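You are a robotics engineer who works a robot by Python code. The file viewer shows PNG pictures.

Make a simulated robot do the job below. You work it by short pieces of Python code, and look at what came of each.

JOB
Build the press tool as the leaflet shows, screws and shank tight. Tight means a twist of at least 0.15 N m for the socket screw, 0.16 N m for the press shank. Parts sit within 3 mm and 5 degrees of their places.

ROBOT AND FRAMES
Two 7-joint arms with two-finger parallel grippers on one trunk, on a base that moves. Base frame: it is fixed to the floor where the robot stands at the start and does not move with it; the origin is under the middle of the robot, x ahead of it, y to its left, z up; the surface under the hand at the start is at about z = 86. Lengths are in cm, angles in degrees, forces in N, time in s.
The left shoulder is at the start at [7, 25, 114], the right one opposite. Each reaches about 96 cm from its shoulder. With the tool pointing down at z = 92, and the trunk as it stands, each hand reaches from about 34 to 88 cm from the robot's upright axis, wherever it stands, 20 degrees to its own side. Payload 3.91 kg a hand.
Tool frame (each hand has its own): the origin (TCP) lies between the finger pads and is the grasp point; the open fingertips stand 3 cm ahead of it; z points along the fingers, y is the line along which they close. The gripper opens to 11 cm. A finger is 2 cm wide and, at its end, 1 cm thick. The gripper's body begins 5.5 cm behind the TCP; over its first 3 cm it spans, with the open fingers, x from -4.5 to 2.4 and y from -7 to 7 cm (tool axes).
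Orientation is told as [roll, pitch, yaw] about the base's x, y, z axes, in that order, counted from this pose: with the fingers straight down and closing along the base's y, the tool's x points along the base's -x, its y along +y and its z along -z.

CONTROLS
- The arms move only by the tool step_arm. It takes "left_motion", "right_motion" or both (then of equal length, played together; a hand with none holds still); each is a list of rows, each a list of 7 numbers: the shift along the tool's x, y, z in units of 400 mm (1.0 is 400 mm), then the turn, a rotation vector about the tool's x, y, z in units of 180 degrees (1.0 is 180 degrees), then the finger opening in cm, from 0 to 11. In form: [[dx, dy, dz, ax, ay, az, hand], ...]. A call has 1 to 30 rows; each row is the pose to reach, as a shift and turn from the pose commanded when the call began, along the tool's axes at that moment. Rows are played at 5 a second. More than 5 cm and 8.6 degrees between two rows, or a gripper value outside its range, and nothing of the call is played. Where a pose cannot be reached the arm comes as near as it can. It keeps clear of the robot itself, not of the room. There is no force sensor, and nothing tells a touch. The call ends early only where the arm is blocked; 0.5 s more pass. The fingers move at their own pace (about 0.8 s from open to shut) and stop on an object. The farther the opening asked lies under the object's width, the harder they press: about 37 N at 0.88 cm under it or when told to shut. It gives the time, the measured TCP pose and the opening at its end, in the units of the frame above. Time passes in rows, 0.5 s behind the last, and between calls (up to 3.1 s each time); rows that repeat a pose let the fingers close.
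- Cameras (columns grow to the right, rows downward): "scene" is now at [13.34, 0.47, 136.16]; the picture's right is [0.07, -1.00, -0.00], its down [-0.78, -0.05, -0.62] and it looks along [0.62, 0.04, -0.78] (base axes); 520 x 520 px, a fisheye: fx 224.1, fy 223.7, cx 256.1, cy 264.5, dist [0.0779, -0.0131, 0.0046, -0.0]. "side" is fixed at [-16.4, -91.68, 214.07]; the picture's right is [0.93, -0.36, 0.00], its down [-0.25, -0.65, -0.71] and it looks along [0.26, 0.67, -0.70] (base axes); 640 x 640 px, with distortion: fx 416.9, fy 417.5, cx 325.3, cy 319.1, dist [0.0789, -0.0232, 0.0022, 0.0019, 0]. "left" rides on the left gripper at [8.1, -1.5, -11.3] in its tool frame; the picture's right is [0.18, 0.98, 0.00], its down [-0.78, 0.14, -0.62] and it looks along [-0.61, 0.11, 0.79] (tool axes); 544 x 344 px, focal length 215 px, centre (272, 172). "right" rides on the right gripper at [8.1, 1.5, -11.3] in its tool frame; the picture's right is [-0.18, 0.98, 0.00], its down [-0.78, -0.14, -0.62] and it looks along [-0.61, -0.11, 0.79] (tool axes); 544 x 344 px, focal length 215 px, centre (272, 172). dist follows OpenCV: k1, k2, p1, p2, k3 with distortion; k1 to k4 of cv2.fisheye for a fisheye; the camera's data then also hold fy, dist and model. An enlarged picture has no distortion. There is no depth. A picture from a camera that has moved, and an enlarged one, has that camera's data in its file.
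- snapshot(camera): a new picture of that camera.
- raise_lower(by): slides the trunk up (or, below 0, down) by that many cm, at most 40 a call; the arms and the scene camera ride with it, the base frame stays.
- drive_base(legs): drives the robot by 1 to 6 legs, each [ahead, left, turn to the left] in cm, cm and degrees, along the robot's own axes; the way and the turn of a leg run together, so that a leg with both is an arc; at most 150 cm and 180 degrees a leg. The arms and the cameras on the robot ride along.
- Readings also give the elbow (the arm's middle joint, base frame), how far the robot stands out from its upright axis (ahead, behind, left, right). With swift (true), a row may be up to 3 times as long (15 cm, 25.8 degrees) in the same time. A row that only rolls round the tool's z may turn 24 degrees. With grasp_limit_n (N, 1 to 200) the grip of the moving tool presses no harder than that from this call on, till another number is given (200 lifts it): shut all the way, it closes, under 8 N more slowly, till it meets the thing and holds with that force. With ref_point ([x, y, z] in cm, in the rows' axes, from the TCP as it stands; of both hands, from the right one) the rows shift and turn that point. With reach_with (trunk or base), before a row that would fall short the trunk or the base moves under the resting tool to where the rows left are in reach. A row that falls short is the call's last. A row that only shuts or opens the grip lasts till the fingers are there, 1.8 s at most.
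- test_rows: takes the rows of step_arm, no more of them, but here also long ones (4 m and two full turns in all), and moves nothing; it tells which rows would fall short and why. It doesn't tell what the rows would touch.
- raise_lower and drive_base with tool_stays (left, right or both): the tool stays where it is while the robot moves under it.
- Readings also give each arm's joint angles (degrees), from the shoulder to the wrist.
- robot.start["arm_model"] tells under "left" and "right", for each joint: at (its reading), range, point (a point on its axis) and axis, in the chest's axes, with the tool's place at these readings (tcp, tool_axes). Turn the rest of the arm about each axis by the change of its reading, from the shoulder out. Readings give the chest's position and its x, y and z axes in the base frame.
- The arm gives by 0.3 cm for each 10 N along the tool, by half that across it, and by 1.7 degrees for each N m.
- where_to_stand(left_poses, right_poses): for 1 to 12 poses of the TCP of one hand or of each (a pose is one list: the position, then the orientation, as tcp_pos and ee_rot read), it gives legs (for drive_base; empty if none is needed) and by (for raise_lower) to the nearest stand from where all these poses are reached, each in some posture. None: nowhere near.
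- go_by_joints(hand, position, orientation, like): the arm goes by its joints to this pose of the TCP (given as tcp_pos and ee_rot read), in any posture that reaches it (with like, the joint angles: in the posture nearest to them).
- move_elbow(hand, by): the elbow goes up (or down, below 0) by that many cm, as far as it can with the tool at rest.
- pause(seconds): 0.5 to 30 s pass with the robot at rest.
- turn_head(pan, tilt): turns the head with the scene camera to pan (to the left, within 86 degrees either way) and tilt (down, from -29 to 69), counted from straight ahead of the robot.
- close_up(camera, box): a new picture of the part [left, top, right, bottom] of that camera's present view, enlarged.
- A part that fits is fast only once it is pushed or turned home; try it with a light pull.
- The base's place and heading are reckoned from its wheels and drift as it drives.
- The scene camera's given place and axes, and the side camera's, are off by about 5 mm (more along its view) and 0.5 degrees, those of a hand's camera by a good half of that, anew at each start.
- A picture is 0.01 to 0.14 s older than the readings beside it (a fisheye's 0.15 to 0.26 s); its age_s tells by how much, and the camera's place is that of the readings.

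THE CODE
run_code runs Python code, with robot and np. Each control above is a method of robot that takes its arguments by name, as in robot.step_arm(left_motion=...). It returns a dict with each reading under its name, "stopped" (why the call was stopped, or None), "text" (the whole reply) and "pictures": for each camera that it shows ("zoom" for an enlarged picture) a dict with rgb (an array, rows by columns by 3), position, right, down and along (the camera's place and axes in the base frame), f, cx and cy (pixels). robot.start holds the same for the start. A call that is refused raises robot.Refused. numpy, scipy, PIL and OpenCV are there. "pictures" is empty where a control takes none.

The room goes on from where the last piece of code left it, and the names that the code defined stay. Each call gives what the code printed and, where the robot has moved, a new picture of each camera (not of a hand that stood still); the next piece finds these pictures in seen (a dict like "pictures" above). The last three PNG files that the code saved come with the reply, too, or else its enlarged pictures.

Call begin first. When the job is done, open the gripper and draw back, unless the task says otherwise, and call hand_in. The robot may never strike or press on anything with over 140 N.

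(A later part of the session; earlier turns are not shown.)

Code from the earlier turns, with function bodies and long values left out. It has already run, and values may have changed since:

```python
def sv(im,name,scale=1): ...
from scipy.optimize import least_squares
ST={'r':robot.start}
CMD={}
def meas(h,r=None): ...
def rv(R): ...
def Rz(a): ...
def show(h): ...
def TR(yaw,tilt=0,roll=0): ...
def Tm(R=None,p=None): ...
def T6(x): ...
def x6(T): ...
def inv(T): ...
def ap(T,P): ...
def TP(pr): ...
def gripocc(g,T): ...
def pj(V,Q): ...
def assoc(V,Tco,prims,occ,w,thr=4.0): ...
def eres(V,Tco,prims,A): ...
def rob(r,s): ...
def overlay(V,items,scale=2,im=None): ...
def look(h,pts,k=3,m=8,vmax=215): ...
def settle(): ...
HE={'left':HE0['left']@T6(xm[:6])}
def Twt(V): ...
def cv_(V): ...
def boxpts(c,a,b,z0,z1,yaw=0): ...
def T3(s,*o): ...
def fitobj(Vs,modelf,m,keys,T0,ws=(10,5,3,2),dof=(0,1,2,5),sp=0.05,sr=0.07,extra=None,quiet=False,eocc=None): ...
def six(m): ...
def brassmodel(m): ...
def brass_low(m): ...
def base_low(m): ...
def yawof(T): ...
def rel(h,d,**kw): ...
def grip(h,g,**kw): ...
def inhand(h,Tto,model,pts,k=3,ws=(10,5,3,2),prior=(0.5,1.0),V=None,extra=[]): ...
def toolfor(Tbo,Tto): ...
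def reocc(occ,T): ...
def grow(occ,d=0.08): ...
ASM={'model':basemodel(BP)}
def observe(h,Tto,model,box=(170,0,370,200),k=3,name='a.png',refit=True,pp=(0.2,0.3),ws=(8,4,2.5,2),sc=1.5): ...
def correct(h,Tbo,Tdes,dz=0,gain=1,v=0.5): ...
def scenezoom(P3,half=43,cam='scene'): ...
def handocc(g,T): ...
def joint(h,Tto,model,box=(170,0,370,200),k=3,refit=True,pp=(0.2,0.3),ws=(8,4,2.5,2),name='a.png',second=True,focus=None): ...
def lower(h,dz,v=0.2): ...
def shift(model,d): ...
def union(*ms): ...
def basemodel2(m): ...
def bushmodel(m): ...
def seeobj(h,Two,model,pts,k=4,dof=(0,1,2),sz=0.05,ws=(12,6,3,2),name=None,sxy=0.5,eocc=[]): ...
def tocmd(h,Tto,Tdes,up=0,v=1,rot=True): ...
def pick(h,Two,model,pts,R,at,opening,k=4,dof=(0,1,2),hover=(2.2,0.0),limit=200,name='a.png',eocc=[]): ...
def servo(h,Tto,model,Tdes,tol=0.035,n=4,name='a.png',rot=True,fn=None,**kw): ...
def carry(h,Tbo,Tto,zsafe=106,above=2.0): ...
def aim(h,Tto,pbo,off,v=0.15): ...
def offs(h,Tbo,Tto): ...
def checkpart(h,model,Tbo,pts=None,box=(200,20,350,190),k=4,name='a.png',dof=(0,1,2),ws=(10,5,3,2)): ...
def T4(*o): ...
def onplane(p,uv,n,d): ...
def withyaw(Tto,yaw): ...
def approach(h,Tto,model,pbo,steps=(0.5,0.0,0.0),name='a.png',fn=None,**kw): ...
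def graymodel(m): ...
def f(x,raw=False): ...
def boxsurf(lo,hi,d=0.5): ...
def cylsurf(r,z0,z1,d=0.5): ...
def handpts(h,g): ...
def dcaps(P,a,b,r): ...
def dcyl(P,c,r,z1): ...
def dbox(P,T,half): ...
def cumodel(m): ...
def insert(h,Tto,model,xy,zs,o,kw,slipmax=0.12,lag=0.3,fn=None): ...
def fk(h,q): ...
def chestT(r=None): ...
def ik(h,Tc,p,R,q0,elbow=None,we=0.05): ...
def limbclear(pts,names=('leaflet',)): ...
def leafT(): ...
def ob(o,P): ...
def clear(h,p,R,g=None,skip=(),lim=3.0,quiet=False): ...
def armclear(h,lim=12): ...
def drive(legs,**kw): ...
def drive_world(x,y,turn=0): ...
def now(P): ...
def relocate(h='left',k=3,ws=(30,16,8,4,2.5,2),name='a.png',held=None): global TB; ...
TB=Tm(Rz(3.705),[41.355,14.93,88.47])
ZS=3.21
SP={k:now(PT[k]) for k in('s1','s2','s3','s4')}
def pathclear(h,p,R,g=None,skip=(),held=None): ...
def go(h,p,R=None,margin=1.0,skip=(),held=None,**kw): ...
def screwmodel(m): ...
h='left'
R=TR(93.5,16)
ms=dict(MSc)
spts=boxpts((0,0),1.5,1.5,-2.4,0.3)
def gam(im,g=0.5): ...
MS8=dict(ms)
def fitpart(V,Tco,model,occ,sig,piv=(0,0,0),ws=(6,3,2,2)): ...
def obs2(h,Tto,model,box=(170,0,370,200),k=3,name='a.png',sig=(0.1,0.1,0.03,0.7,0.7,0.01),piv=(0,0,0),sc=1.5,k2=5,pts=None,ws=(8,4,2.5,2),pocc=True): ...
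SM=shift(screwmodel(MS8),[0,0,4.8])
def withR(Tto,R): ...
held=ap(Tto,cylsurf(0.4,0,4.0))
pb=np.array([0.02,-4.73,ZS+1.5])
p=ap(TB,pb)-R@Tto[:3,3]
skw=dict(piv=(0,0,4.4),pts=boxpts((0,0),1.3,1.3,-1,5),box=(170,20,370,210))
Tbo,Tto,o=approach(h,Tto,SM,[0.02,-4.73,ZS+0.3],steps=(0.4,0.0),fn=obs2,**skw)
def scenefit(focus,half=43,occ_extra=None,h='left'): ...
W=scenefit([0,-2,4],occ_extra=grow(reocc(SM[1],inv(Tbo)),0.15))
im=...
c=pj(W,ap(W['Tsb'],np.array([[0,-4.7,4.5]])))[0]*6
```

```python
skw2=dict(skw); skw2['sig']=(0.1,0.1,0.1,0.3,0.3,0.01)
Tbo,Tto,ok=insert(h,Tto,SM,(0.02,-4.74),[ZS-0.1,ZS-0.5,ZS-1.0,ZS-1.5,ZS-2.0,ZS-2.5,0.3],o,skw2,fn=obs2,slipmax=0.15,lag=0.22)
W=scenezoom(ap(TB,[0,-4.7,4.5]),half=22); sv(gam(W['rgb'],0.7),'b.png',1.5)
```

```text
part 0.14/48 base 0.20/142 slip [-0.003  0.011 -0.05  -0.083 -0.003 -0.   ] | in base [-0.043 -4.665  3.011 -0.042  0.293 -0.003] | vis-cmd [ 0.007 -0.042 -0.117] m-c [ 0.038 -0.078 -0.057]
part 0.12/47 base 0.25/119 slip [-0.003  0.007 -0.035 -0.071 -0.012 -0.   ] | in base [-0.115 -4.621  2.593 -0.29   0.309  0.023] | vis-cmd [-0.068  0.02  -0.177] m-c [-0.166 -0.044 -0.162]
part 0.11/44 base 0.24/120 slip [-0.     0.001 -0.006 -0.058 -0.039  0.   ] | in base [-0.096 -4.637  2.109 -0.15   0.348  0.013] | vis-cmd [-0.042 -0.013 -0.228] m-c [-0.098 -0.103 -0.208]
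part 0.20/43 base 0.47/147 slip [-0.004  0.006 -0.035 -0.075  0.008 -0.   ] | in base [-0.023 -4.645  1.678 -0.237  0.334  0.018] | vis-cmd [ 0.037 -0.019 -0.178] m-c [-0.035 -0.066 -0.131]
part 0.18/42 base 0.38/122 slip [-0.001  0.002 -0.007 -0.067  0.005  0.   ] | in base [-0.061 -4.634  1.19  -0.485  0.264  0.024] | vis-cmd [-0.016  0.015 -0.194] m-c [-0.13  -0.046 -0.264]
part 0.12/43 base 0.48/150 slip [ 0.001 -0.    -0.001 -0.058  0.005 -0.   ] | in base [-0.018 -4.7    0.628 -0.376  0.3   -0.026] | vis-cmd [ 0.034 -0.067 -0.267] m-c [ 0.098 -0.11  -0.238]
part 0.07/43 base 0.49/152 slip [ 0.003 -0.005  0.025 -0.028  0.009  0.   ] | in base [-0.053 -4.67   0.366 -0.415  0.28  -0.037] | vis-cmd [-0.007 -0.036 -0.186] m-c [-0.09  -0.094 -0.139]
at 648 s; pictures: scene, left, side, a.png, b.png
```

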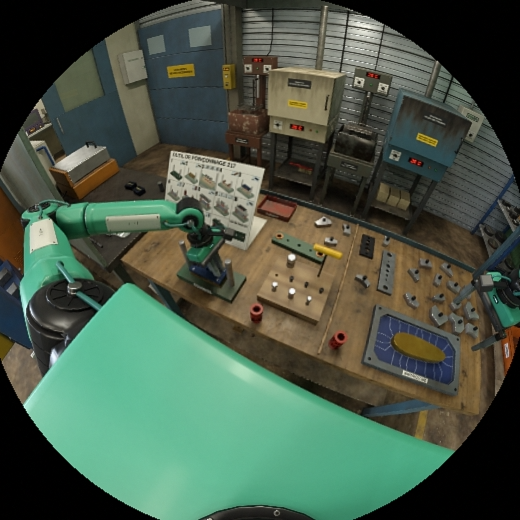

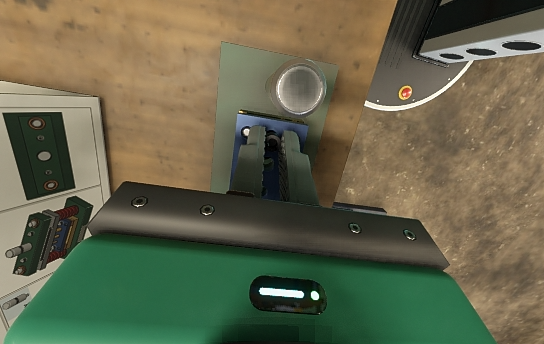

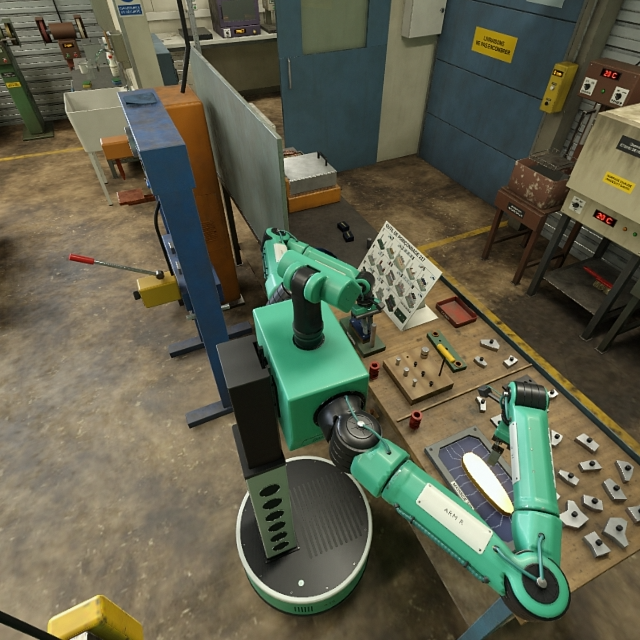

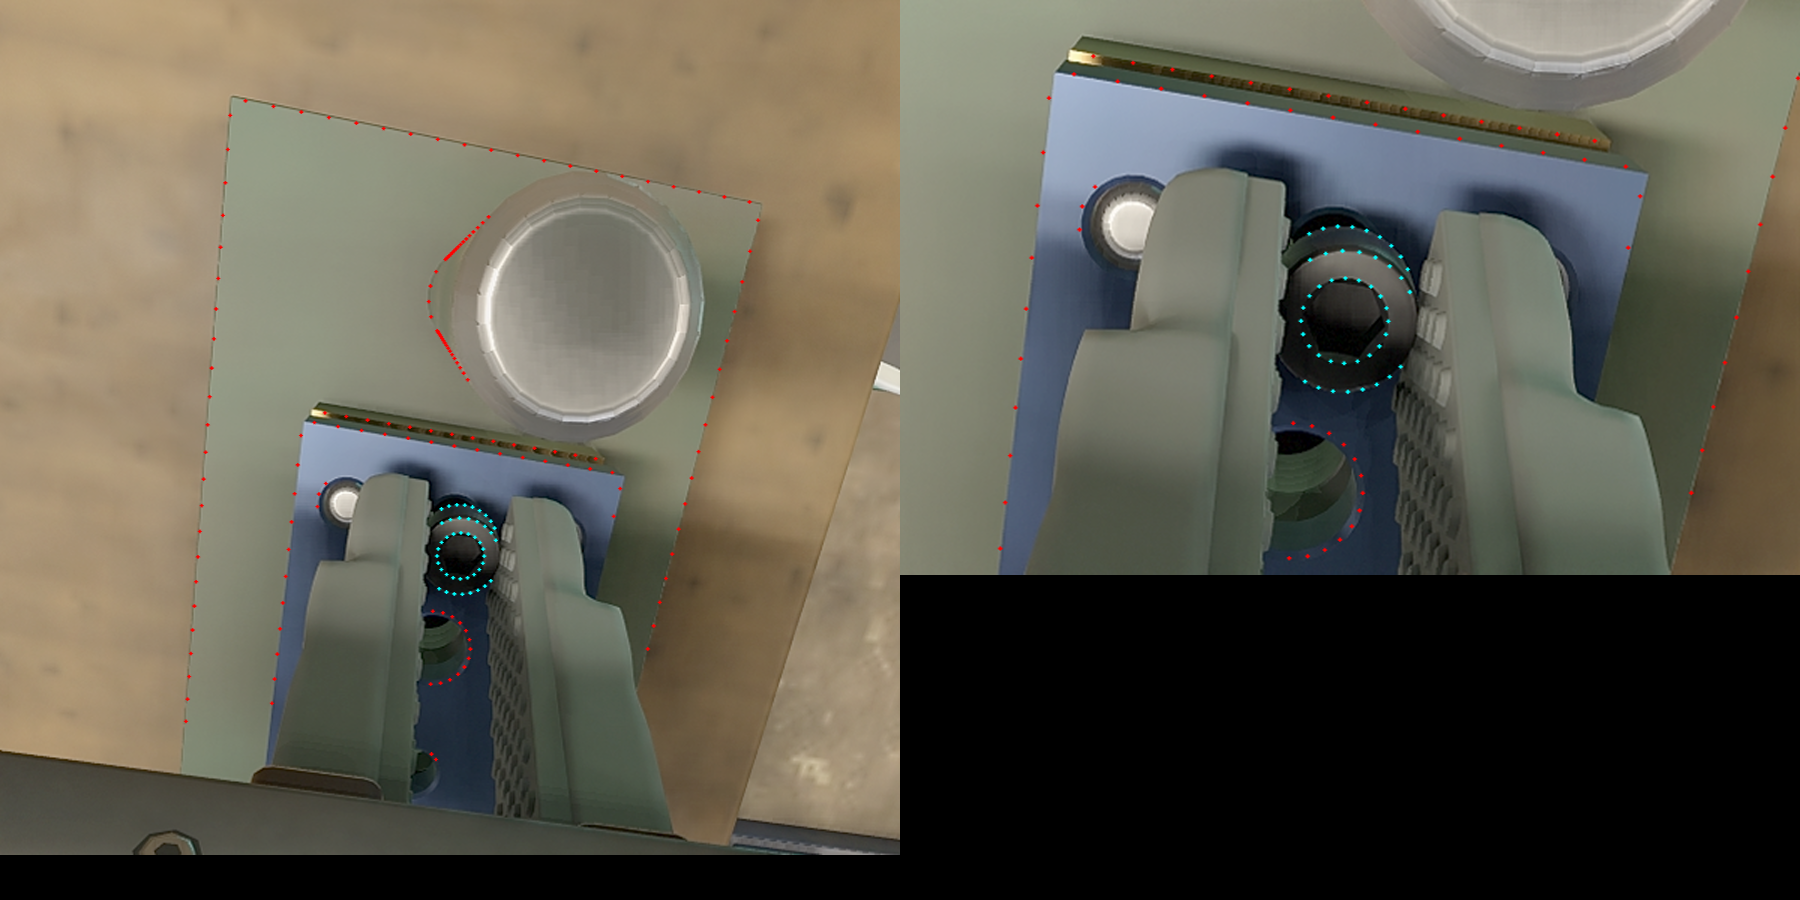

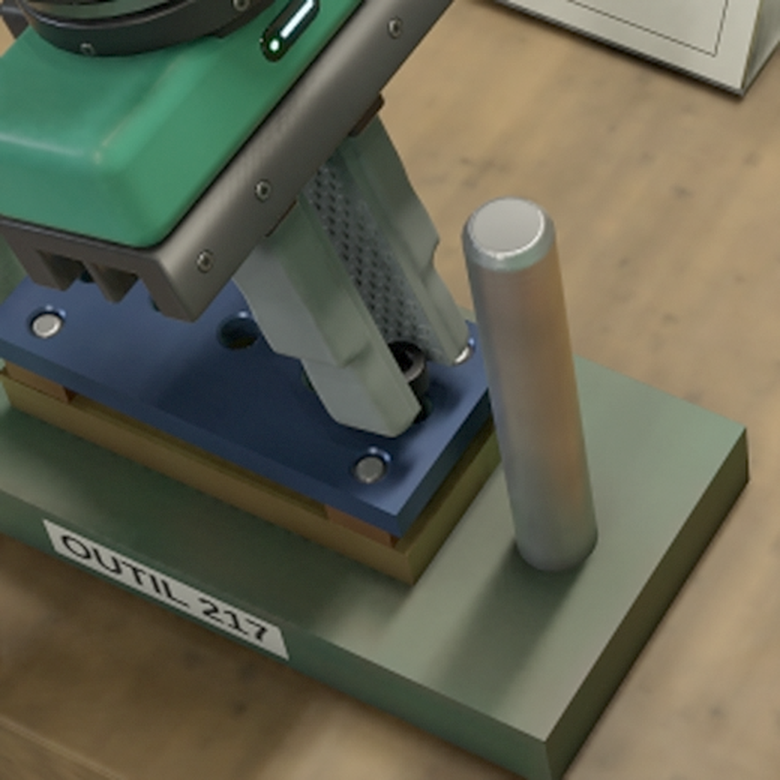

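```python
o=offs(h,Tbo,Tto); o[:2]=[0.0,-0.03]; print(o)
Tbo,Tto,ok=insert(h,Tto,SM,(0.0,-4.70),[0.1,-0.1],o,skw2,fn=obs2,slipmax=0.15,lag=0.15)
W=scenezoom(ap(TB,[0,-4.7,4.5]),half=22); sv(gam(W['rgb'],0.7),'b.png',1.5)
```

```text
[ 0.    -0.03  -0.187]
part 0.12/44 base 0.52/146 slip [ 0.001 -0.005  0.018  0.003  0.006 -0.   ] | in base [-0.026 -4.74   0.044 -0.402  0.292 -0.007] | vis-cmd [-0.034 -0.08  -0.261] m-c [ 0.022 -0.104 -0.344]
part 0.13/44 base 0.49/142 slip [ 0.    -0.008 -0.005  0.089 -0.025 -0.   ] | in base [ 0.001 -4.771 -0.081 -0.375  0.366 -0.037] | vis-cmd [ 0.005 -0.105 -0.2  ] m-c [ 0.043 -0.109 -0.213]
at 650 s; pictures: scene, left, side, a.png, b.png
```

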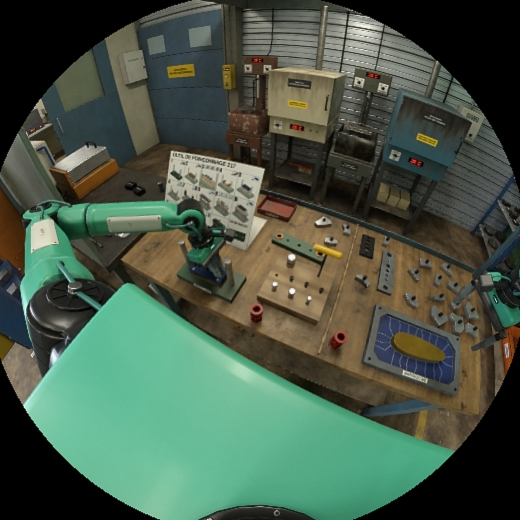

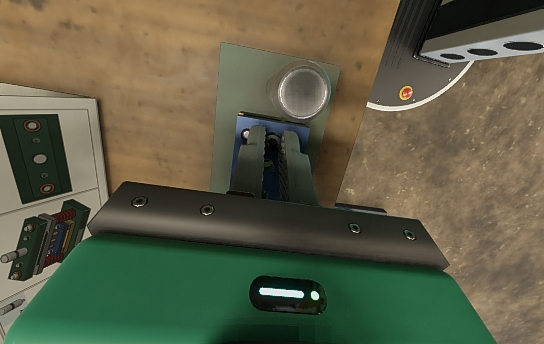

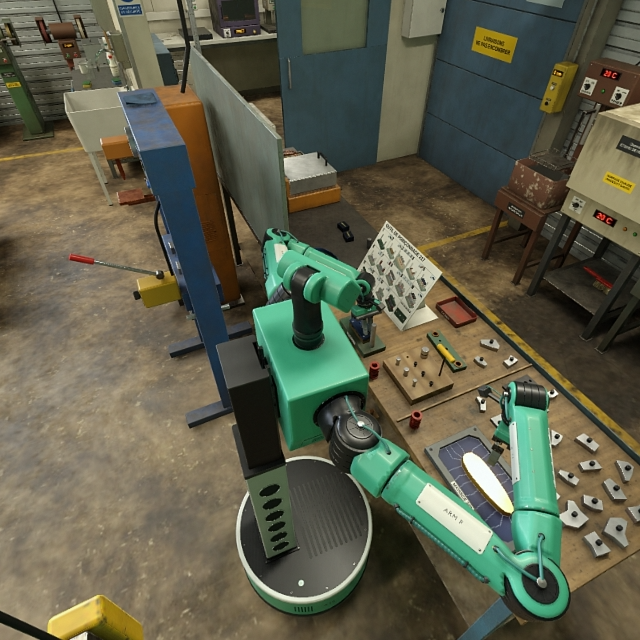

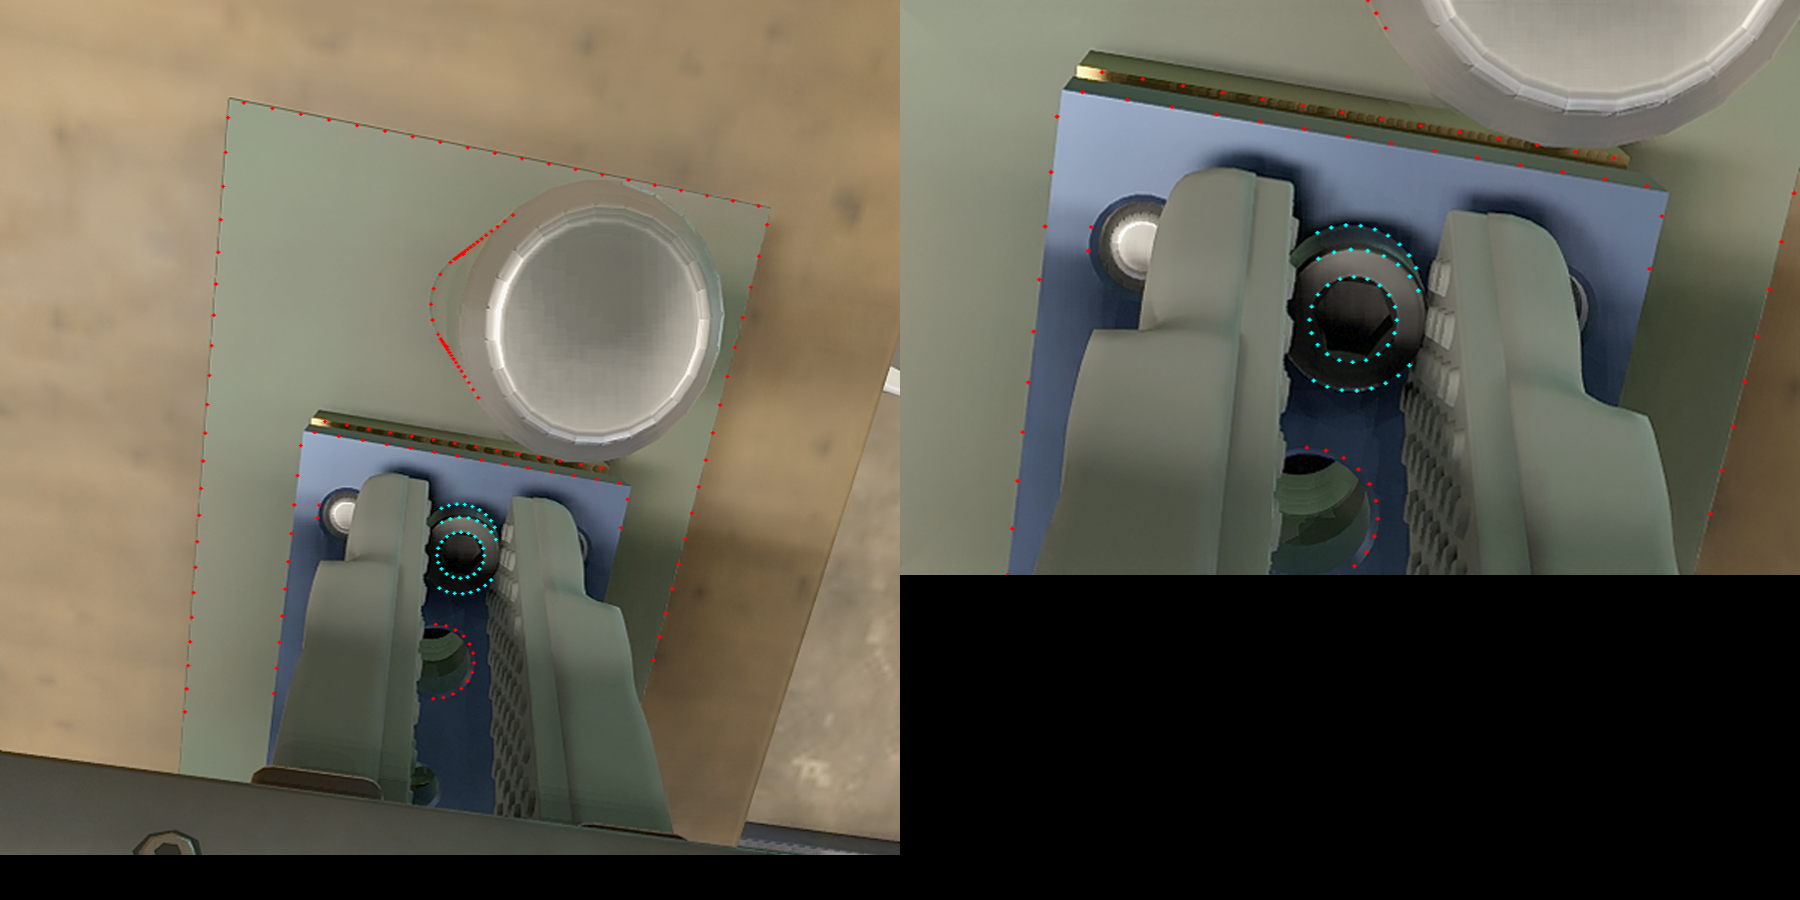

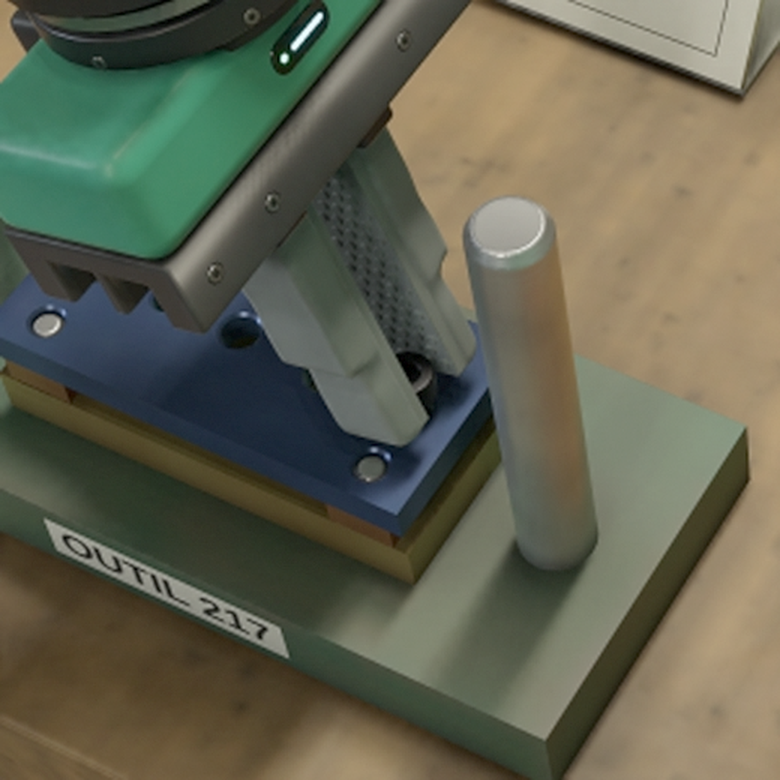

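```python
print(grip(h,2.4)); rel(h,[0,0.5,2.5],v=0.6); settle()
HM=screwmodel(dict(MS8,L=0.8,tip=0))
def headfit(y,z0,name='a.png',h='left',hand=True,zs=(-0.6,-0.3,0)):
    """height of a screw head standing at (0,y), from the head camera"""
    W=scenefit([0,y/2,z0],occ_extra=[('y',(0,y),0.8,z0-2,z0+0.3)],h=h); best=None
    for dz in zs:
        x=np.array([0,0,dz]); un=lambda x:Tm(p=np.array([0,y,z0])+x)
        for w in (3,2,1.5):
            T=un(x); oc=HM[1]+reocc(ASM['model'][1],T)+(handocc(ST['r'][h+'_grip_width'],inv(TP(meas(h)))@TB@T) if hand else [])
            A=assoc(W,W['Tsb']@T,HM[0],oc,w,2.5)
            x=least_squares(lambda x:np.r_[rob(eres(W,W['Tsb']@un(x),HM[0],A),0.4)*A['wt'],x/[0.02,0.03,2]],x).x
        e=eres(W,W['Tsb']@un(x),HM[0],A); sc=(np.exp(-(e/0.5)**2)*A['wt']).sum()
        if best is None or sc>best[0]: best=(sc,un(x),oc,len(e))
    print('head top',best[1][:3,3],'score %.1f/%d'%(best[0],best[3]))
    im=overlay(dict(W,rgb=gam(W['rgb'],0.6)),[(W['Tsb'],ASM['model'][0],W['ob']),(W['Tsb']@best[1],HM[0],best[2])],6)
    c=pj(W,ap(W['Tsb'],np.array([[0,y,z0-0.5]])))[0]*6; sv(im[max(0,int(c[1])-300):int(c[1])+300,max(0,int(c[0])-300):int(c[0])+300],name)
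    return best[1]
rel(h,[0,0,12]); settle()
Th=headfit(-4.7,4.7)
```

```text
2.42
scene base 0.25/428
head top [ 0.003 -4.708  4.575] score 37.2/72
at 655 s; pictures: scene, left, side, a.png
```

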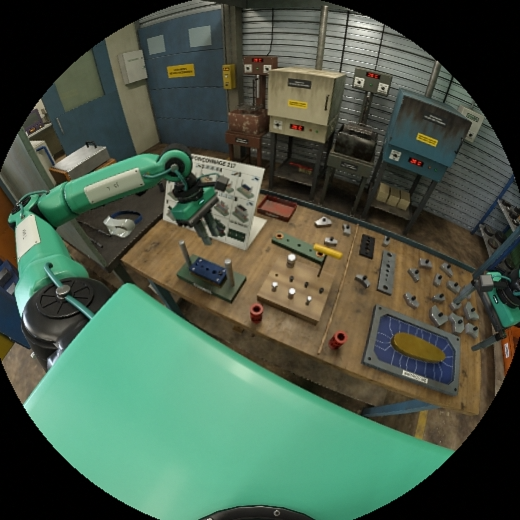

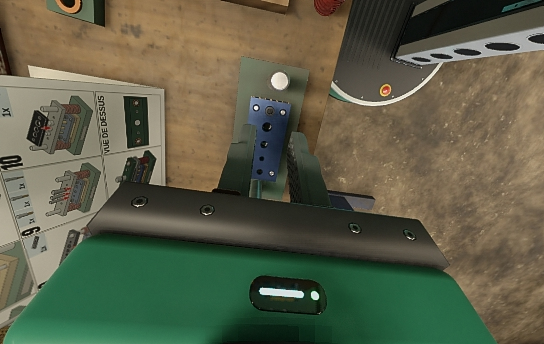

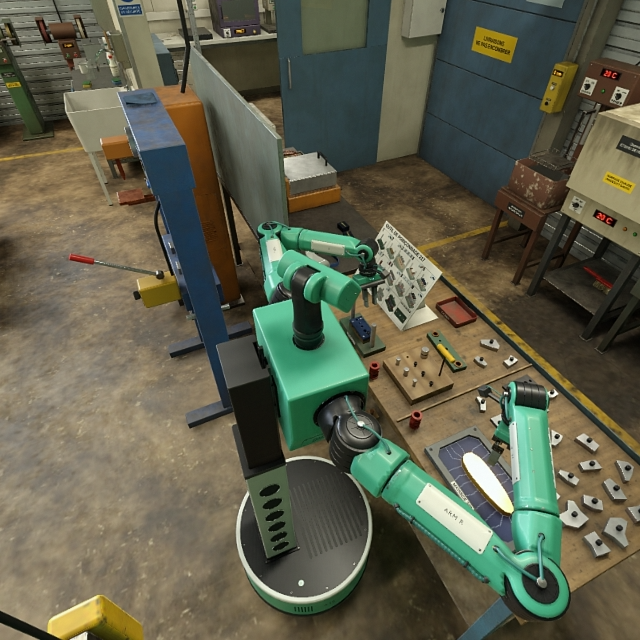

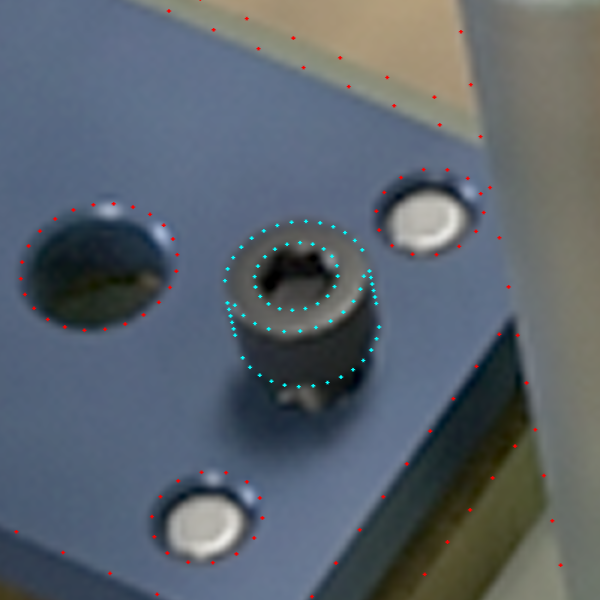

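```python
def pickscrew(P,R,name='a.png'):
    Two=Tm(p=P); at=np.array([0,0,2.4])+R.T@[0,0,0.4]; Tdes=Tm(R.T,at); p=Two[:3,3]-R@at
    clear(h,p,R,2.4)
    c=CMD[h][0]
    if c[2]<110: go(h,[c[0],c[1],110])
    go(h,[p[0],p[1],max(110,CMD[h][0][2])],R,grip=2.4); go(h,p+[0,0,2.5],R); settle(); armclear(h)
    for up in (1.0,0.0):
        Tto=seeobj(h,Two,screwmodel(ms),spts,5); Two=Twt(ST['V'])@Tto; tocmd(h,Tto,Tdes,up,v=0.6,rot=False)
    Tto=seeobj(h,Two,screwmodel(ms),spts,5,name=name); err=R@(Tto[:3,3]-at); print('err',err); show(h)
    return Tto,err
R=TR(93.5,16)
Tto,err=pickscrew(now(np.r_[SP['s2'][:2]+[-0.09,-0.04],91.61]),R)
```

```text
clear [(0.86, 'tip', 'stand'), (1.66, 'finger', 'shank'), (2.09, 'finger', 'punches'), (2.39, 'tip', 'shank'), (2.46, 'tip', 'punches'), (2.59, 'finger', 'stand')]
arm clear [(8.2, 'fore', 'pillarR'), (8.4, 'fore', 'pillarL'), (8.9, 'upper', 'pillarL'), (9.5, 'fore', 'key')]
see: med 0.27 n 67 shift [-0.023 -0.158 -0.016]
see: med 0.34 n 64 shift [-0.023  0.026  0.018]
see: med 0.35 n 66 shift [ 0.011 -0.001 -0.003]
err [ 0.094 -0.125  0.064]
left t 664.2 p [52.   -8.79 93.48] rpy [0.1, 15.9, 93.4] g 2.42 | m-c [-0.126 -0.061 -0.086] [ 0.09  0.1  -0.13] | q [61.1, 46.1, -77.8, 111.1, -105.3, 73.9, -24.5] el [32.67, 28.69, 113.7] chest [0.62, -23.82, 127.17]
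at 664 s; pictures: scene, left, side, a.png
```

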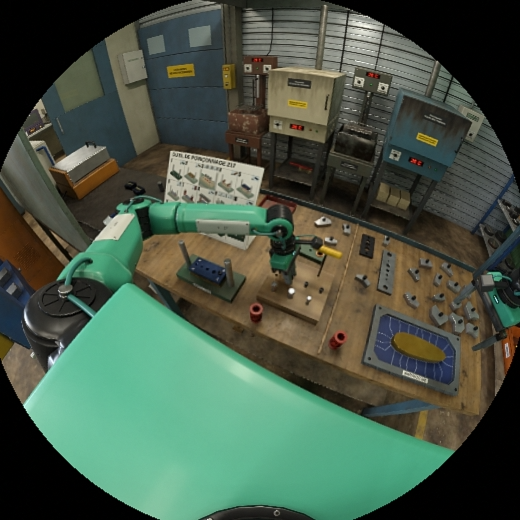

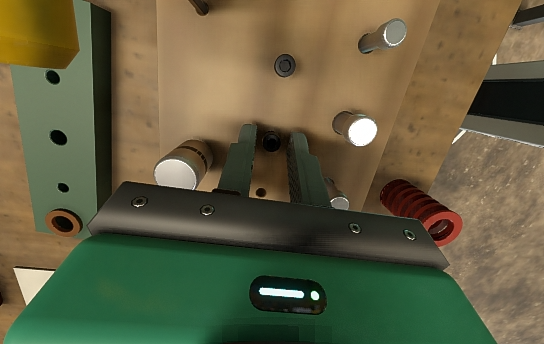

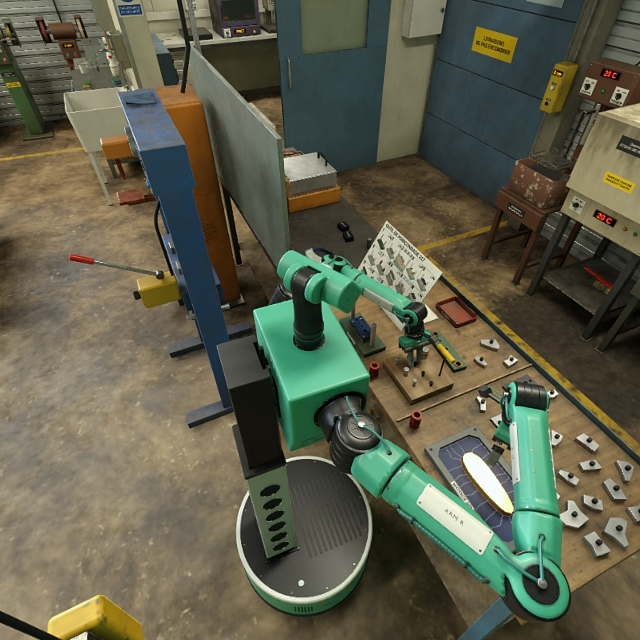

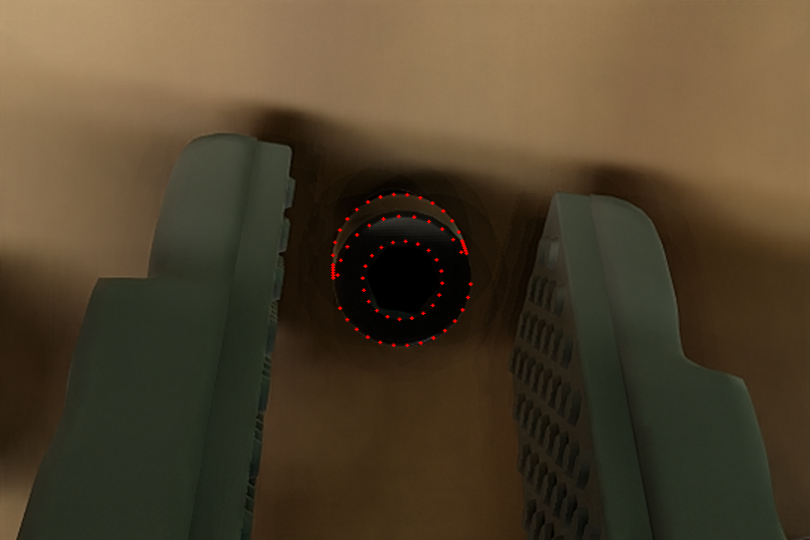

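```python
def liftscrew(Tto,err):
    if abs(err[0])>0.05:
        rel(h,[err[0],err[1]*0.7,0],v=0.3); settle()
        Tto=seeobj(h,Twt(dict(ST['V']))@Tto,screwmodel(ms),spts,5); print(Tto[:3,3])
    print('grip',grip(h,0))
    Tto=Tto.copy(); Tto[1,3]=0
    rel(h,[0,0,1.0],v=0.3); rel(h,[0,0,5.0],v=0.6); settle(); show(h)
    Tto=Tto@Tm(p=[0,0,-4.8]); V=look(h,ap(TP(meas(h))@Tto,boxpts((0,0),1.3,1.3,-1,5)),5)
    Tcp,e,n,x=fitpart(V,inv(HE[h])@Tto,SM,[],(0.1,0.1,0.03,1,1,0.01),(0,0,4.4),ws=(8,6,3,2,2)); print(e,n,x)
    Tto=HE[h]@Tcp
    sv(overlay(dict(V,rgb=gam(V['rgb'],0.6)),[(Tcp,SM[0],SM[1]+gripocc(V['g'],Tto))],2),'a.png')
    print('lean',rv(CMD[h][1]@Tto[:3,:3]))
    W=scenezoom(ap(Twt(V)@Tto,[0,0,2]),half=22); sv(gam(W['rgb'],0.7),'b.png',1.5)
    return Tto
Tto=liftscrew(Tto,err)
```

```text
see: med 0.43 n 66 shift [-0.135  0.095  0.016]
[ 0.067 -0.026  1.927]
grip 1.21
left t 670.1 p [52.13 -8.75 99.61] rpy [0.1, 15.9, 93.4] g 1.21 | m-c [-0.09   0.066  0.044] [ 0.09  0.1  -0.13] | q [65.7, 46.4, -74.7, 113.9, -100.3, 79.3, -22.4] el [33.9, 28.84, 115.8] chest [0.63, -23.82, 127.17]
0.1385239925011312 43 [ 0.005 -0.025  0.007  0.289  0.092  0.   ]
lean [0.188 0.015 0.056]
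at 670 s; pictures: scene, left, side, a.png, b.png
```

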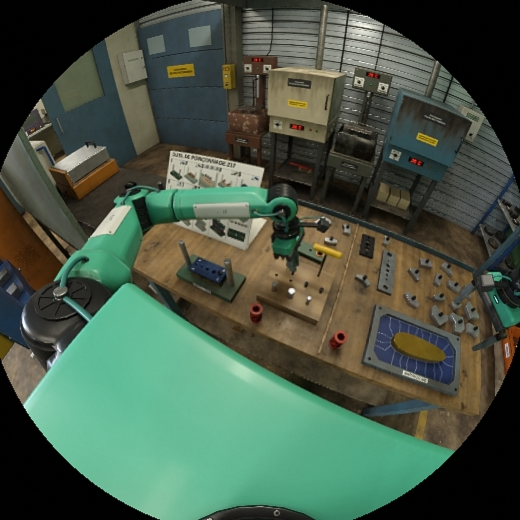

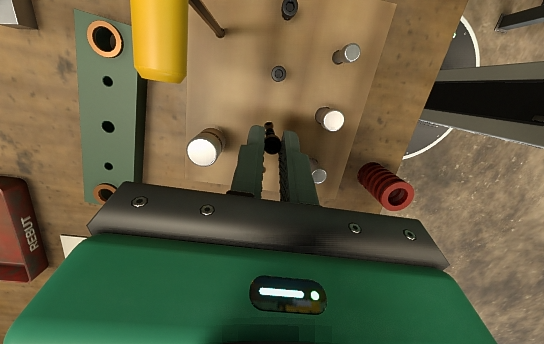

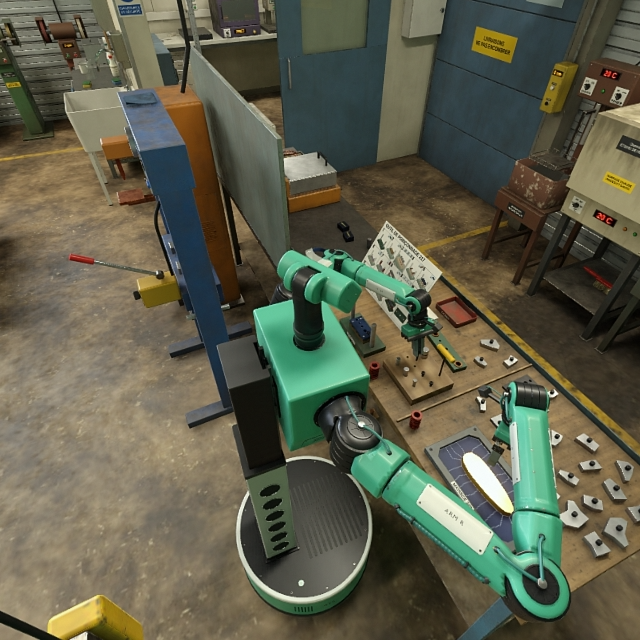

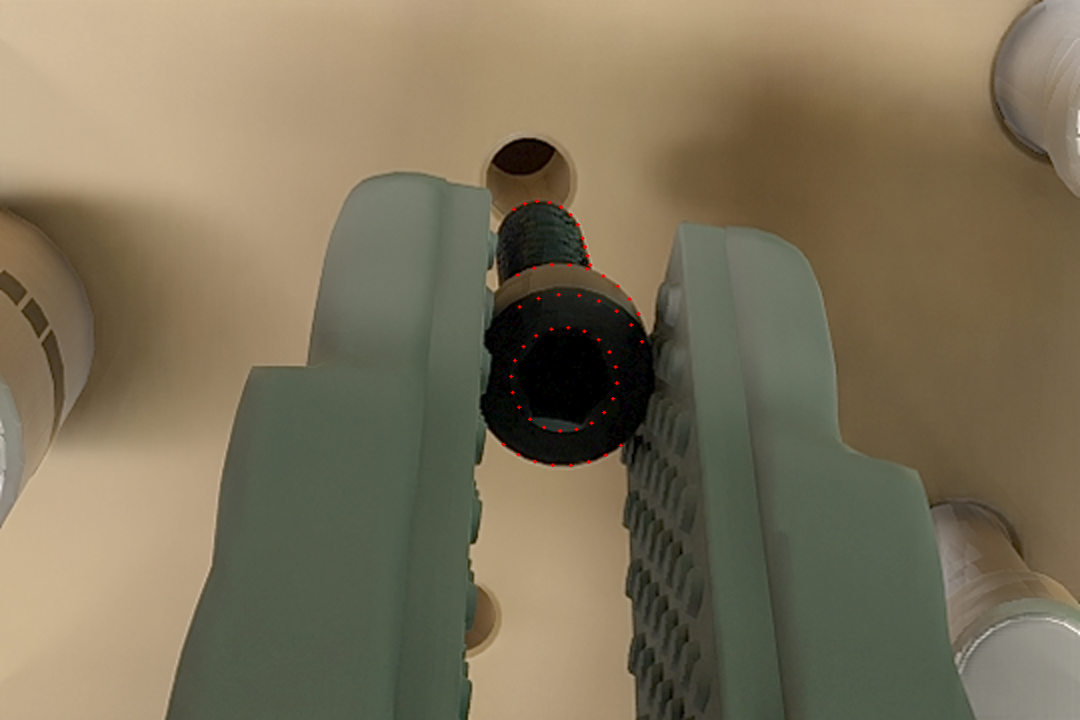

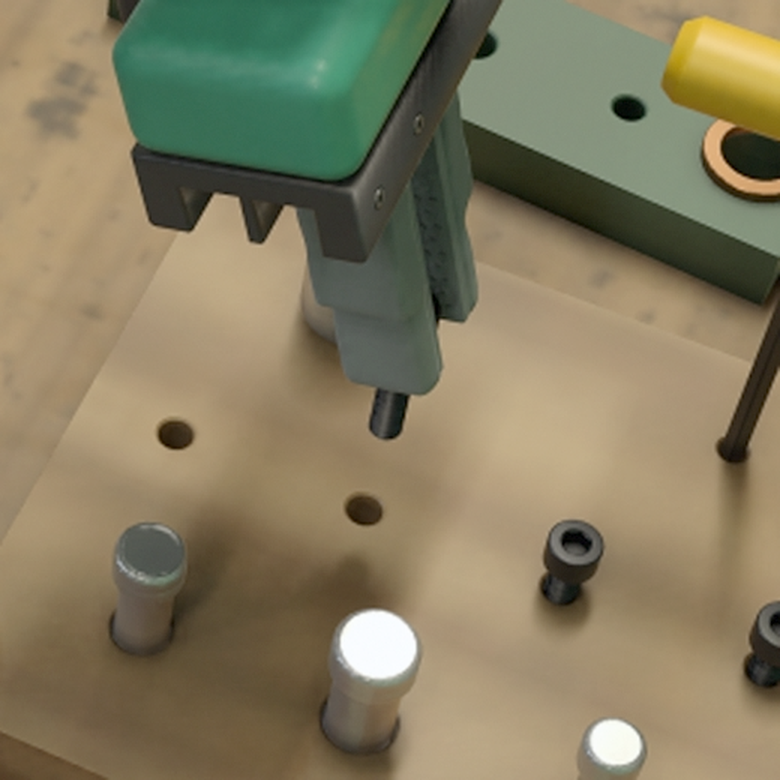

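```python
R=TR(273.5,16); Tto=withR(Tto,R); held=ap(Tto,cylsurf(0.4,0,4.0))
pb=np.array([0.02,4.67,ZS+1.5]); p=ap(TB,pb)-R@Tto[:3,3]
c=CMD[h][0]; go(h,[c[0],c[1],111],held=held)
go(h,[45,6,111],TR(183.5,16),held=held); go(h,[p[0],p[1],111],R,held=held); show(h)
go(h,p,held=held,v=1.5); settle(); armclear(h); show(h)
clear(h,p-[0,0,4.6],R,2.4)
Tbo,Tto,o=approach(h,Tto,SM,[0.03,4.67,ZS+0.3],steps=(0.4,0.0),fn=obs2,**skw)
def sview(Tbo,model,Tto,focus,name='b.png',g=None,half=300,sc=6,other=True):
    W=scenefit([0,focus[1]/2,4],occ_extra=grow(reocc(model[1],inv(Tbo)),0.15))
    im=overlay(dict(W,rgb=gam(W['rgb'],0.6)),[(W['Tsb'],ASM['model'][0],W['ob']),(W['Tsb']@Tbo,model[0],model[1]+reocc(ASM['model'][1],Tbo)+handocc(ST['r'][h+'_grip_width'],Tto))],sc)
    c=pj(W,ap(W['Tsb'],np.array([focus],float)))[0]*sc; sv(im[max(0,int(c[1])-half):int(c[1])+half,max(0,int(c[0])-half):int(c[0])+half],name); return W
W=sview(Tbo,SM,Tto,[0,4.7,4.5])
```

```text
left t 680.3 p [ 40.95  18.94 110.91] rpy [0.0, 15.8, -86.2] g 1.21 | m-c [-0.164 -0.045 -0.09 ] [-0.2  -0.01  0.3 ] | q [67.8, 80.1, -62.4, 130.3, -99.2, 109.1, 140.7] el [15.6, 40.24, 124.95] chest [0.65, -23.8, 127.31]
arm clear [(8.4, 'upper', 'partition'), (9.9, 'fore', 'partition')]
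left t 682.8 p [40.9  18.84 99.68] rpy [0.0, 15.7, -86.4] g 1.21 | m-c [-0.214 -0.145 -0.127] [-0.3  -0.02  0.1 ] | q [58.2, 79.1, -72.2, 128.5, -112.4, 95.6, 142.9] el [15.33, 40.04, 123.24] chest [0.63, -23.73, 127.45]
clear [(1.9, 'tip', 'pillarL'), (2.36, 'finger', 'pillarL'), (2.67, 'body', 'pillarL')]
part 0.19/53 base 0.24/158 slip [ 0.003 -0.005  0.002  0.044  0.056 -0.   ] | in base [-0.123  4.556  4.624 -0.47   0.09   0.195] | vis-cmd [-0.131 -0.083 -0.085] m-c [-0.214 -0.145 -0.127]
part 0.20/53 base 0.20/149 slip [-0.     0.001  0.001  0.027  0.03  -0.   ] | in base [-0.017  4.726  3.806 -0.426  0.11   0.186] | vis-cmd [-0.179 -0.035 -0.189] m-c [-0.26  -0.069 -0.223]
part 0.24/54 base 0.21/150 slip [ 0.    -0.    -0.002 -0.074 -0.013  0.   ] | in base [-0.003  4.69   3.504 -0.487  0.116  0.177] | vis-cmd [-0.197 -0.029 -0.159] m-c [-0.314 -0.162 -0.042]
scene base 0.29/372
at 685 s; pictures: scene, left, side, a.png, b.png
```

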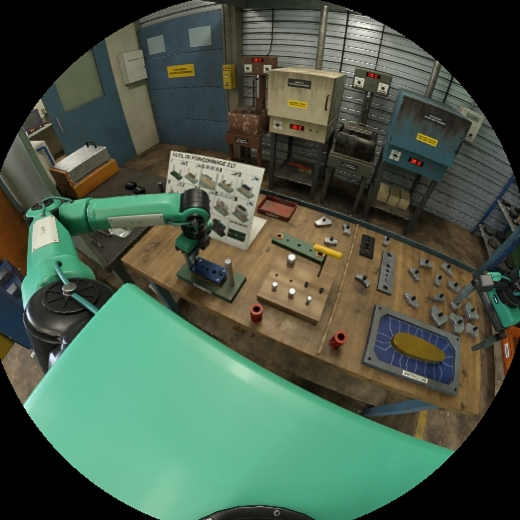

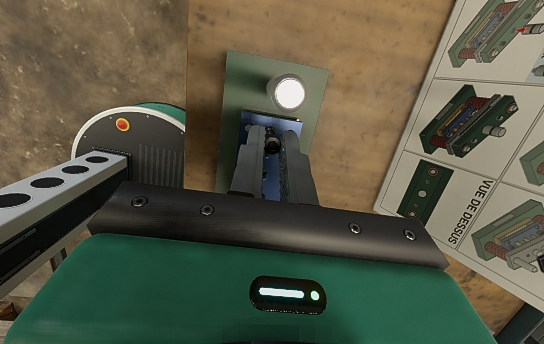

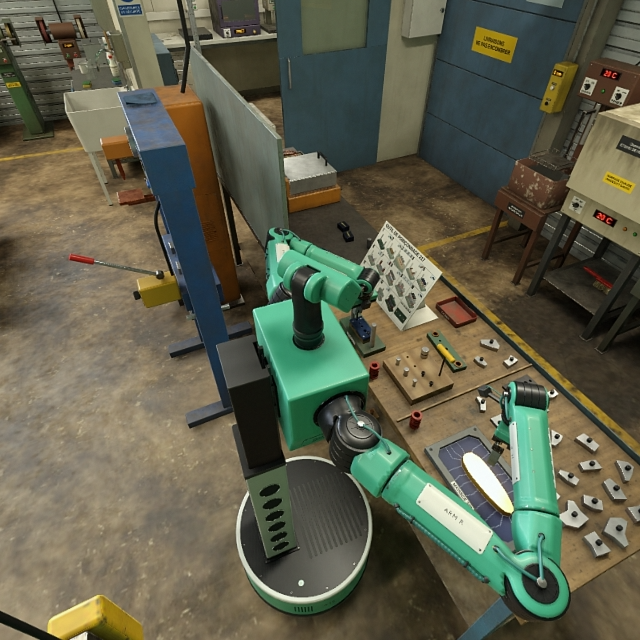

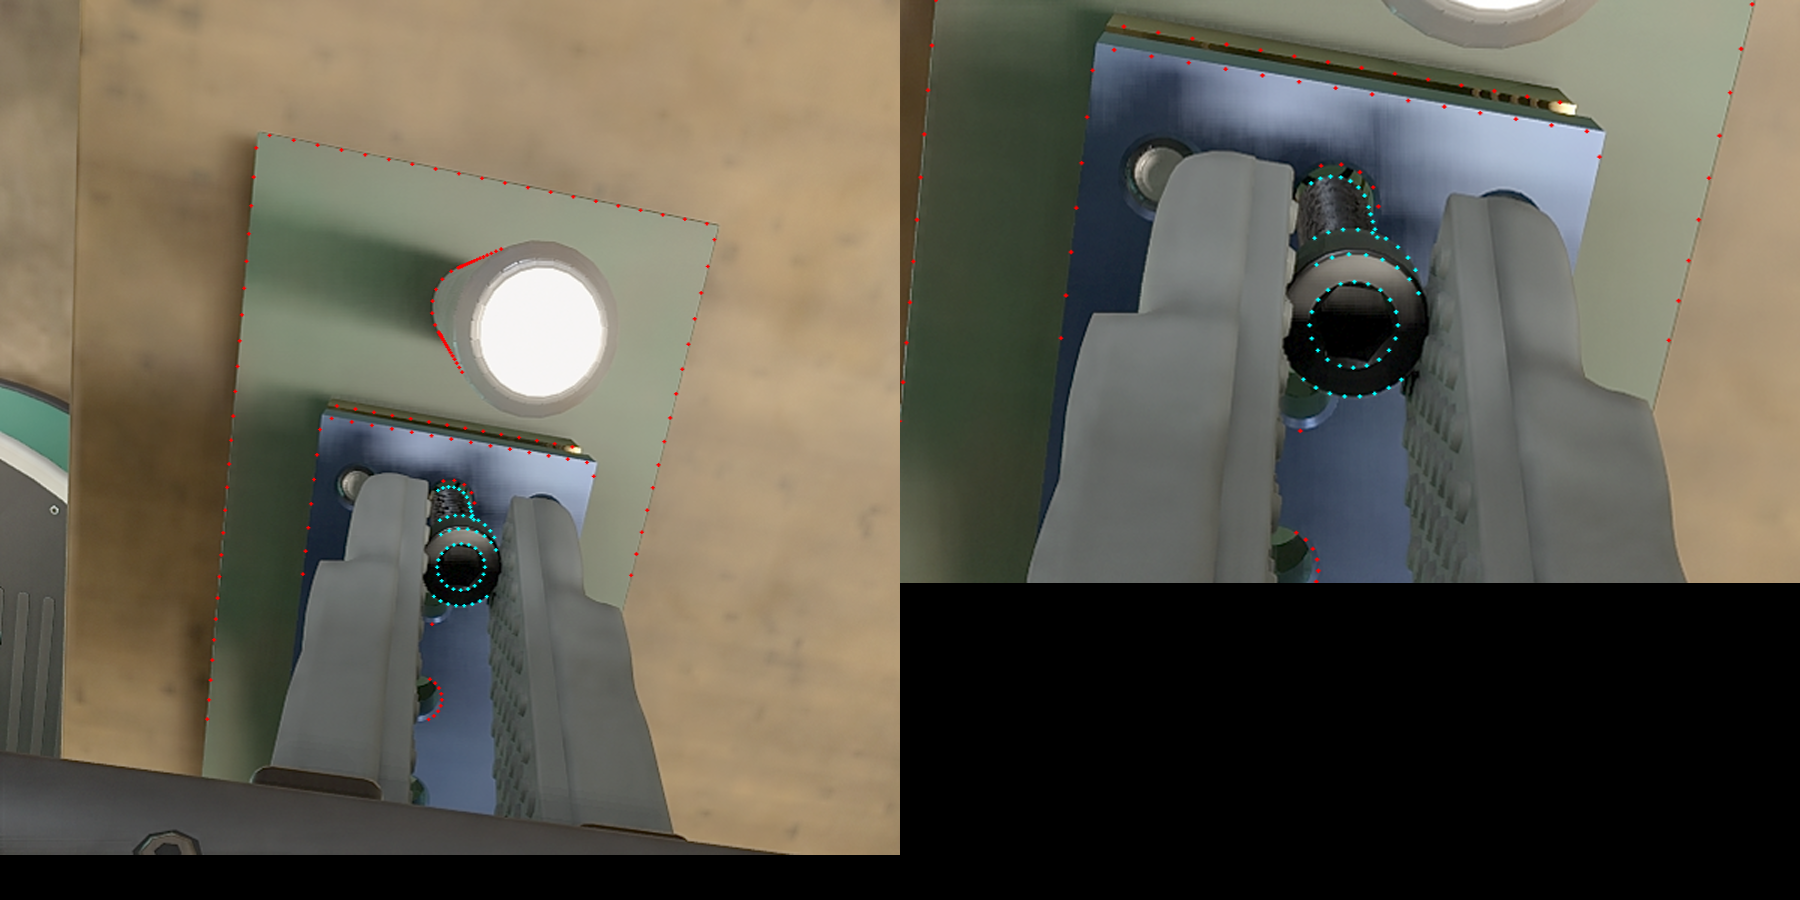

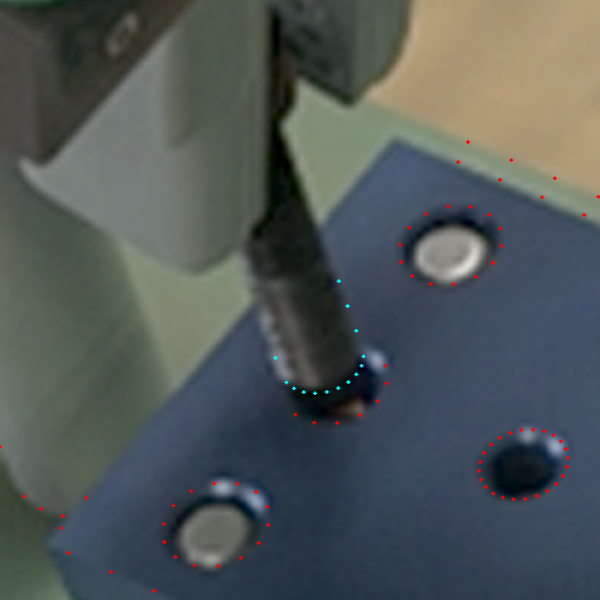

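```python
Tbo,Tto,ok=insert(h,Tto,SM,(0.03,4.68),[ZS-0.1,ZS-0.5,ZS-1.0,ZS-1.5,ZS-2.0,ZS-2.5,0.3,0.05],o,skw2,fn=obs2,slipmax=0.15,lag=0.22)
print(ok)
if ok:
    print(grip(h,2.4)); rel(h,[0,-0.5,2.5],v=0.6); rel(h,[0,0,12]); settle()
    Th=headfit(4.7,4.6,name='b.png',zs=(-0.3,0,0.2))
```

```text
part 0.22/45 base 0.25/149 slip [-0.002  0.004  0.015  0.138 -0.022  0.   ] | in base [ 0.031  4.696  3.05  -0.37   0.054  0.17 ] | vis-cmd [-0.183 -0.038 -0.231] m-c [-0.279 -0.136 -0.216]
part 0.24/44 base 0.24/149 slip [-0.001  0.002  0.008  0.121 -0.003  0.   ] | in base [ 0.077  4.634  2.701 -0.255  0.097  0.181] | vis-cmd [-0.127 -0.092 -0.21 ] m-c [-0.091 -0.201 -0.198]
part 0.23/44 base 0.17/150 slip [ 0.     0.    -0.005  0.097  0.051  0.   ] | in base [ 0.174  4.695  2.195 -0.166  0.169  0.186] | vis-cmd [-0.029 -0.02  -0.211] m-c [-0.082 -0.15  -0.269]
part 0.19/43 base 0.20/156 slip [ 0.004 -0.005 -0.019  0.098 -0.065  0.   ] | in base [ 0.17   4.701  1.614 -0.089  0.058  0.155] | vis-cmd [-0.053 -0.008 -0.282] m-c [-0.066 -0.082 -0.358]
part 0.22/42 base 0.25/154 slip [-0.001  0.    -0.005  0.1   -0.021 -0.   ] | in base [0.171 4.652 1.297 0.028 0.093 0.133] | vis-cmd [-0.034 -0.063 -0.152] m-c [-0.207 -0.209 -0.136]
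part 0.21/40 base 0.21/159 slip [ 0.002 -0.003 -0.016  0.085 -0.014  0.   ] | in base [0.132 4.619 0.676 0.119 0.017 0.22 ] | vis-cmd [-0.079 -0.095 -0.216] m-c [-0.157 -0.181 -0.285]
part 0.18/42 base 0.26/158 slip [-0.001  0.001  0.003  0.073 -0.002  0.   ] | in base [ 0.15   4.627  0.406  0.407 -0.052  0.189] | vis-cmd [-0.064 -0.114 -0.107] m-c [-0.204 -0.177 -0.05 ]
part 0.20/42 base 0.20/159 slip [ 0.002 -0.004 -0.018  0.054 -0.002 -0.   ] | in base [ 0.129  4.646  0.06   0.423 -0.134  0.204] | vis-cmd [-0.099 -0.087 -0.131] m-c [-0.215 -0.3   -0.146]
True
2.4
scene base 0.27/417
head top [0.01  4.681 4.577] score 34.8/72
at 701 s; pictures: scene, left, side, a.png, b.png
```

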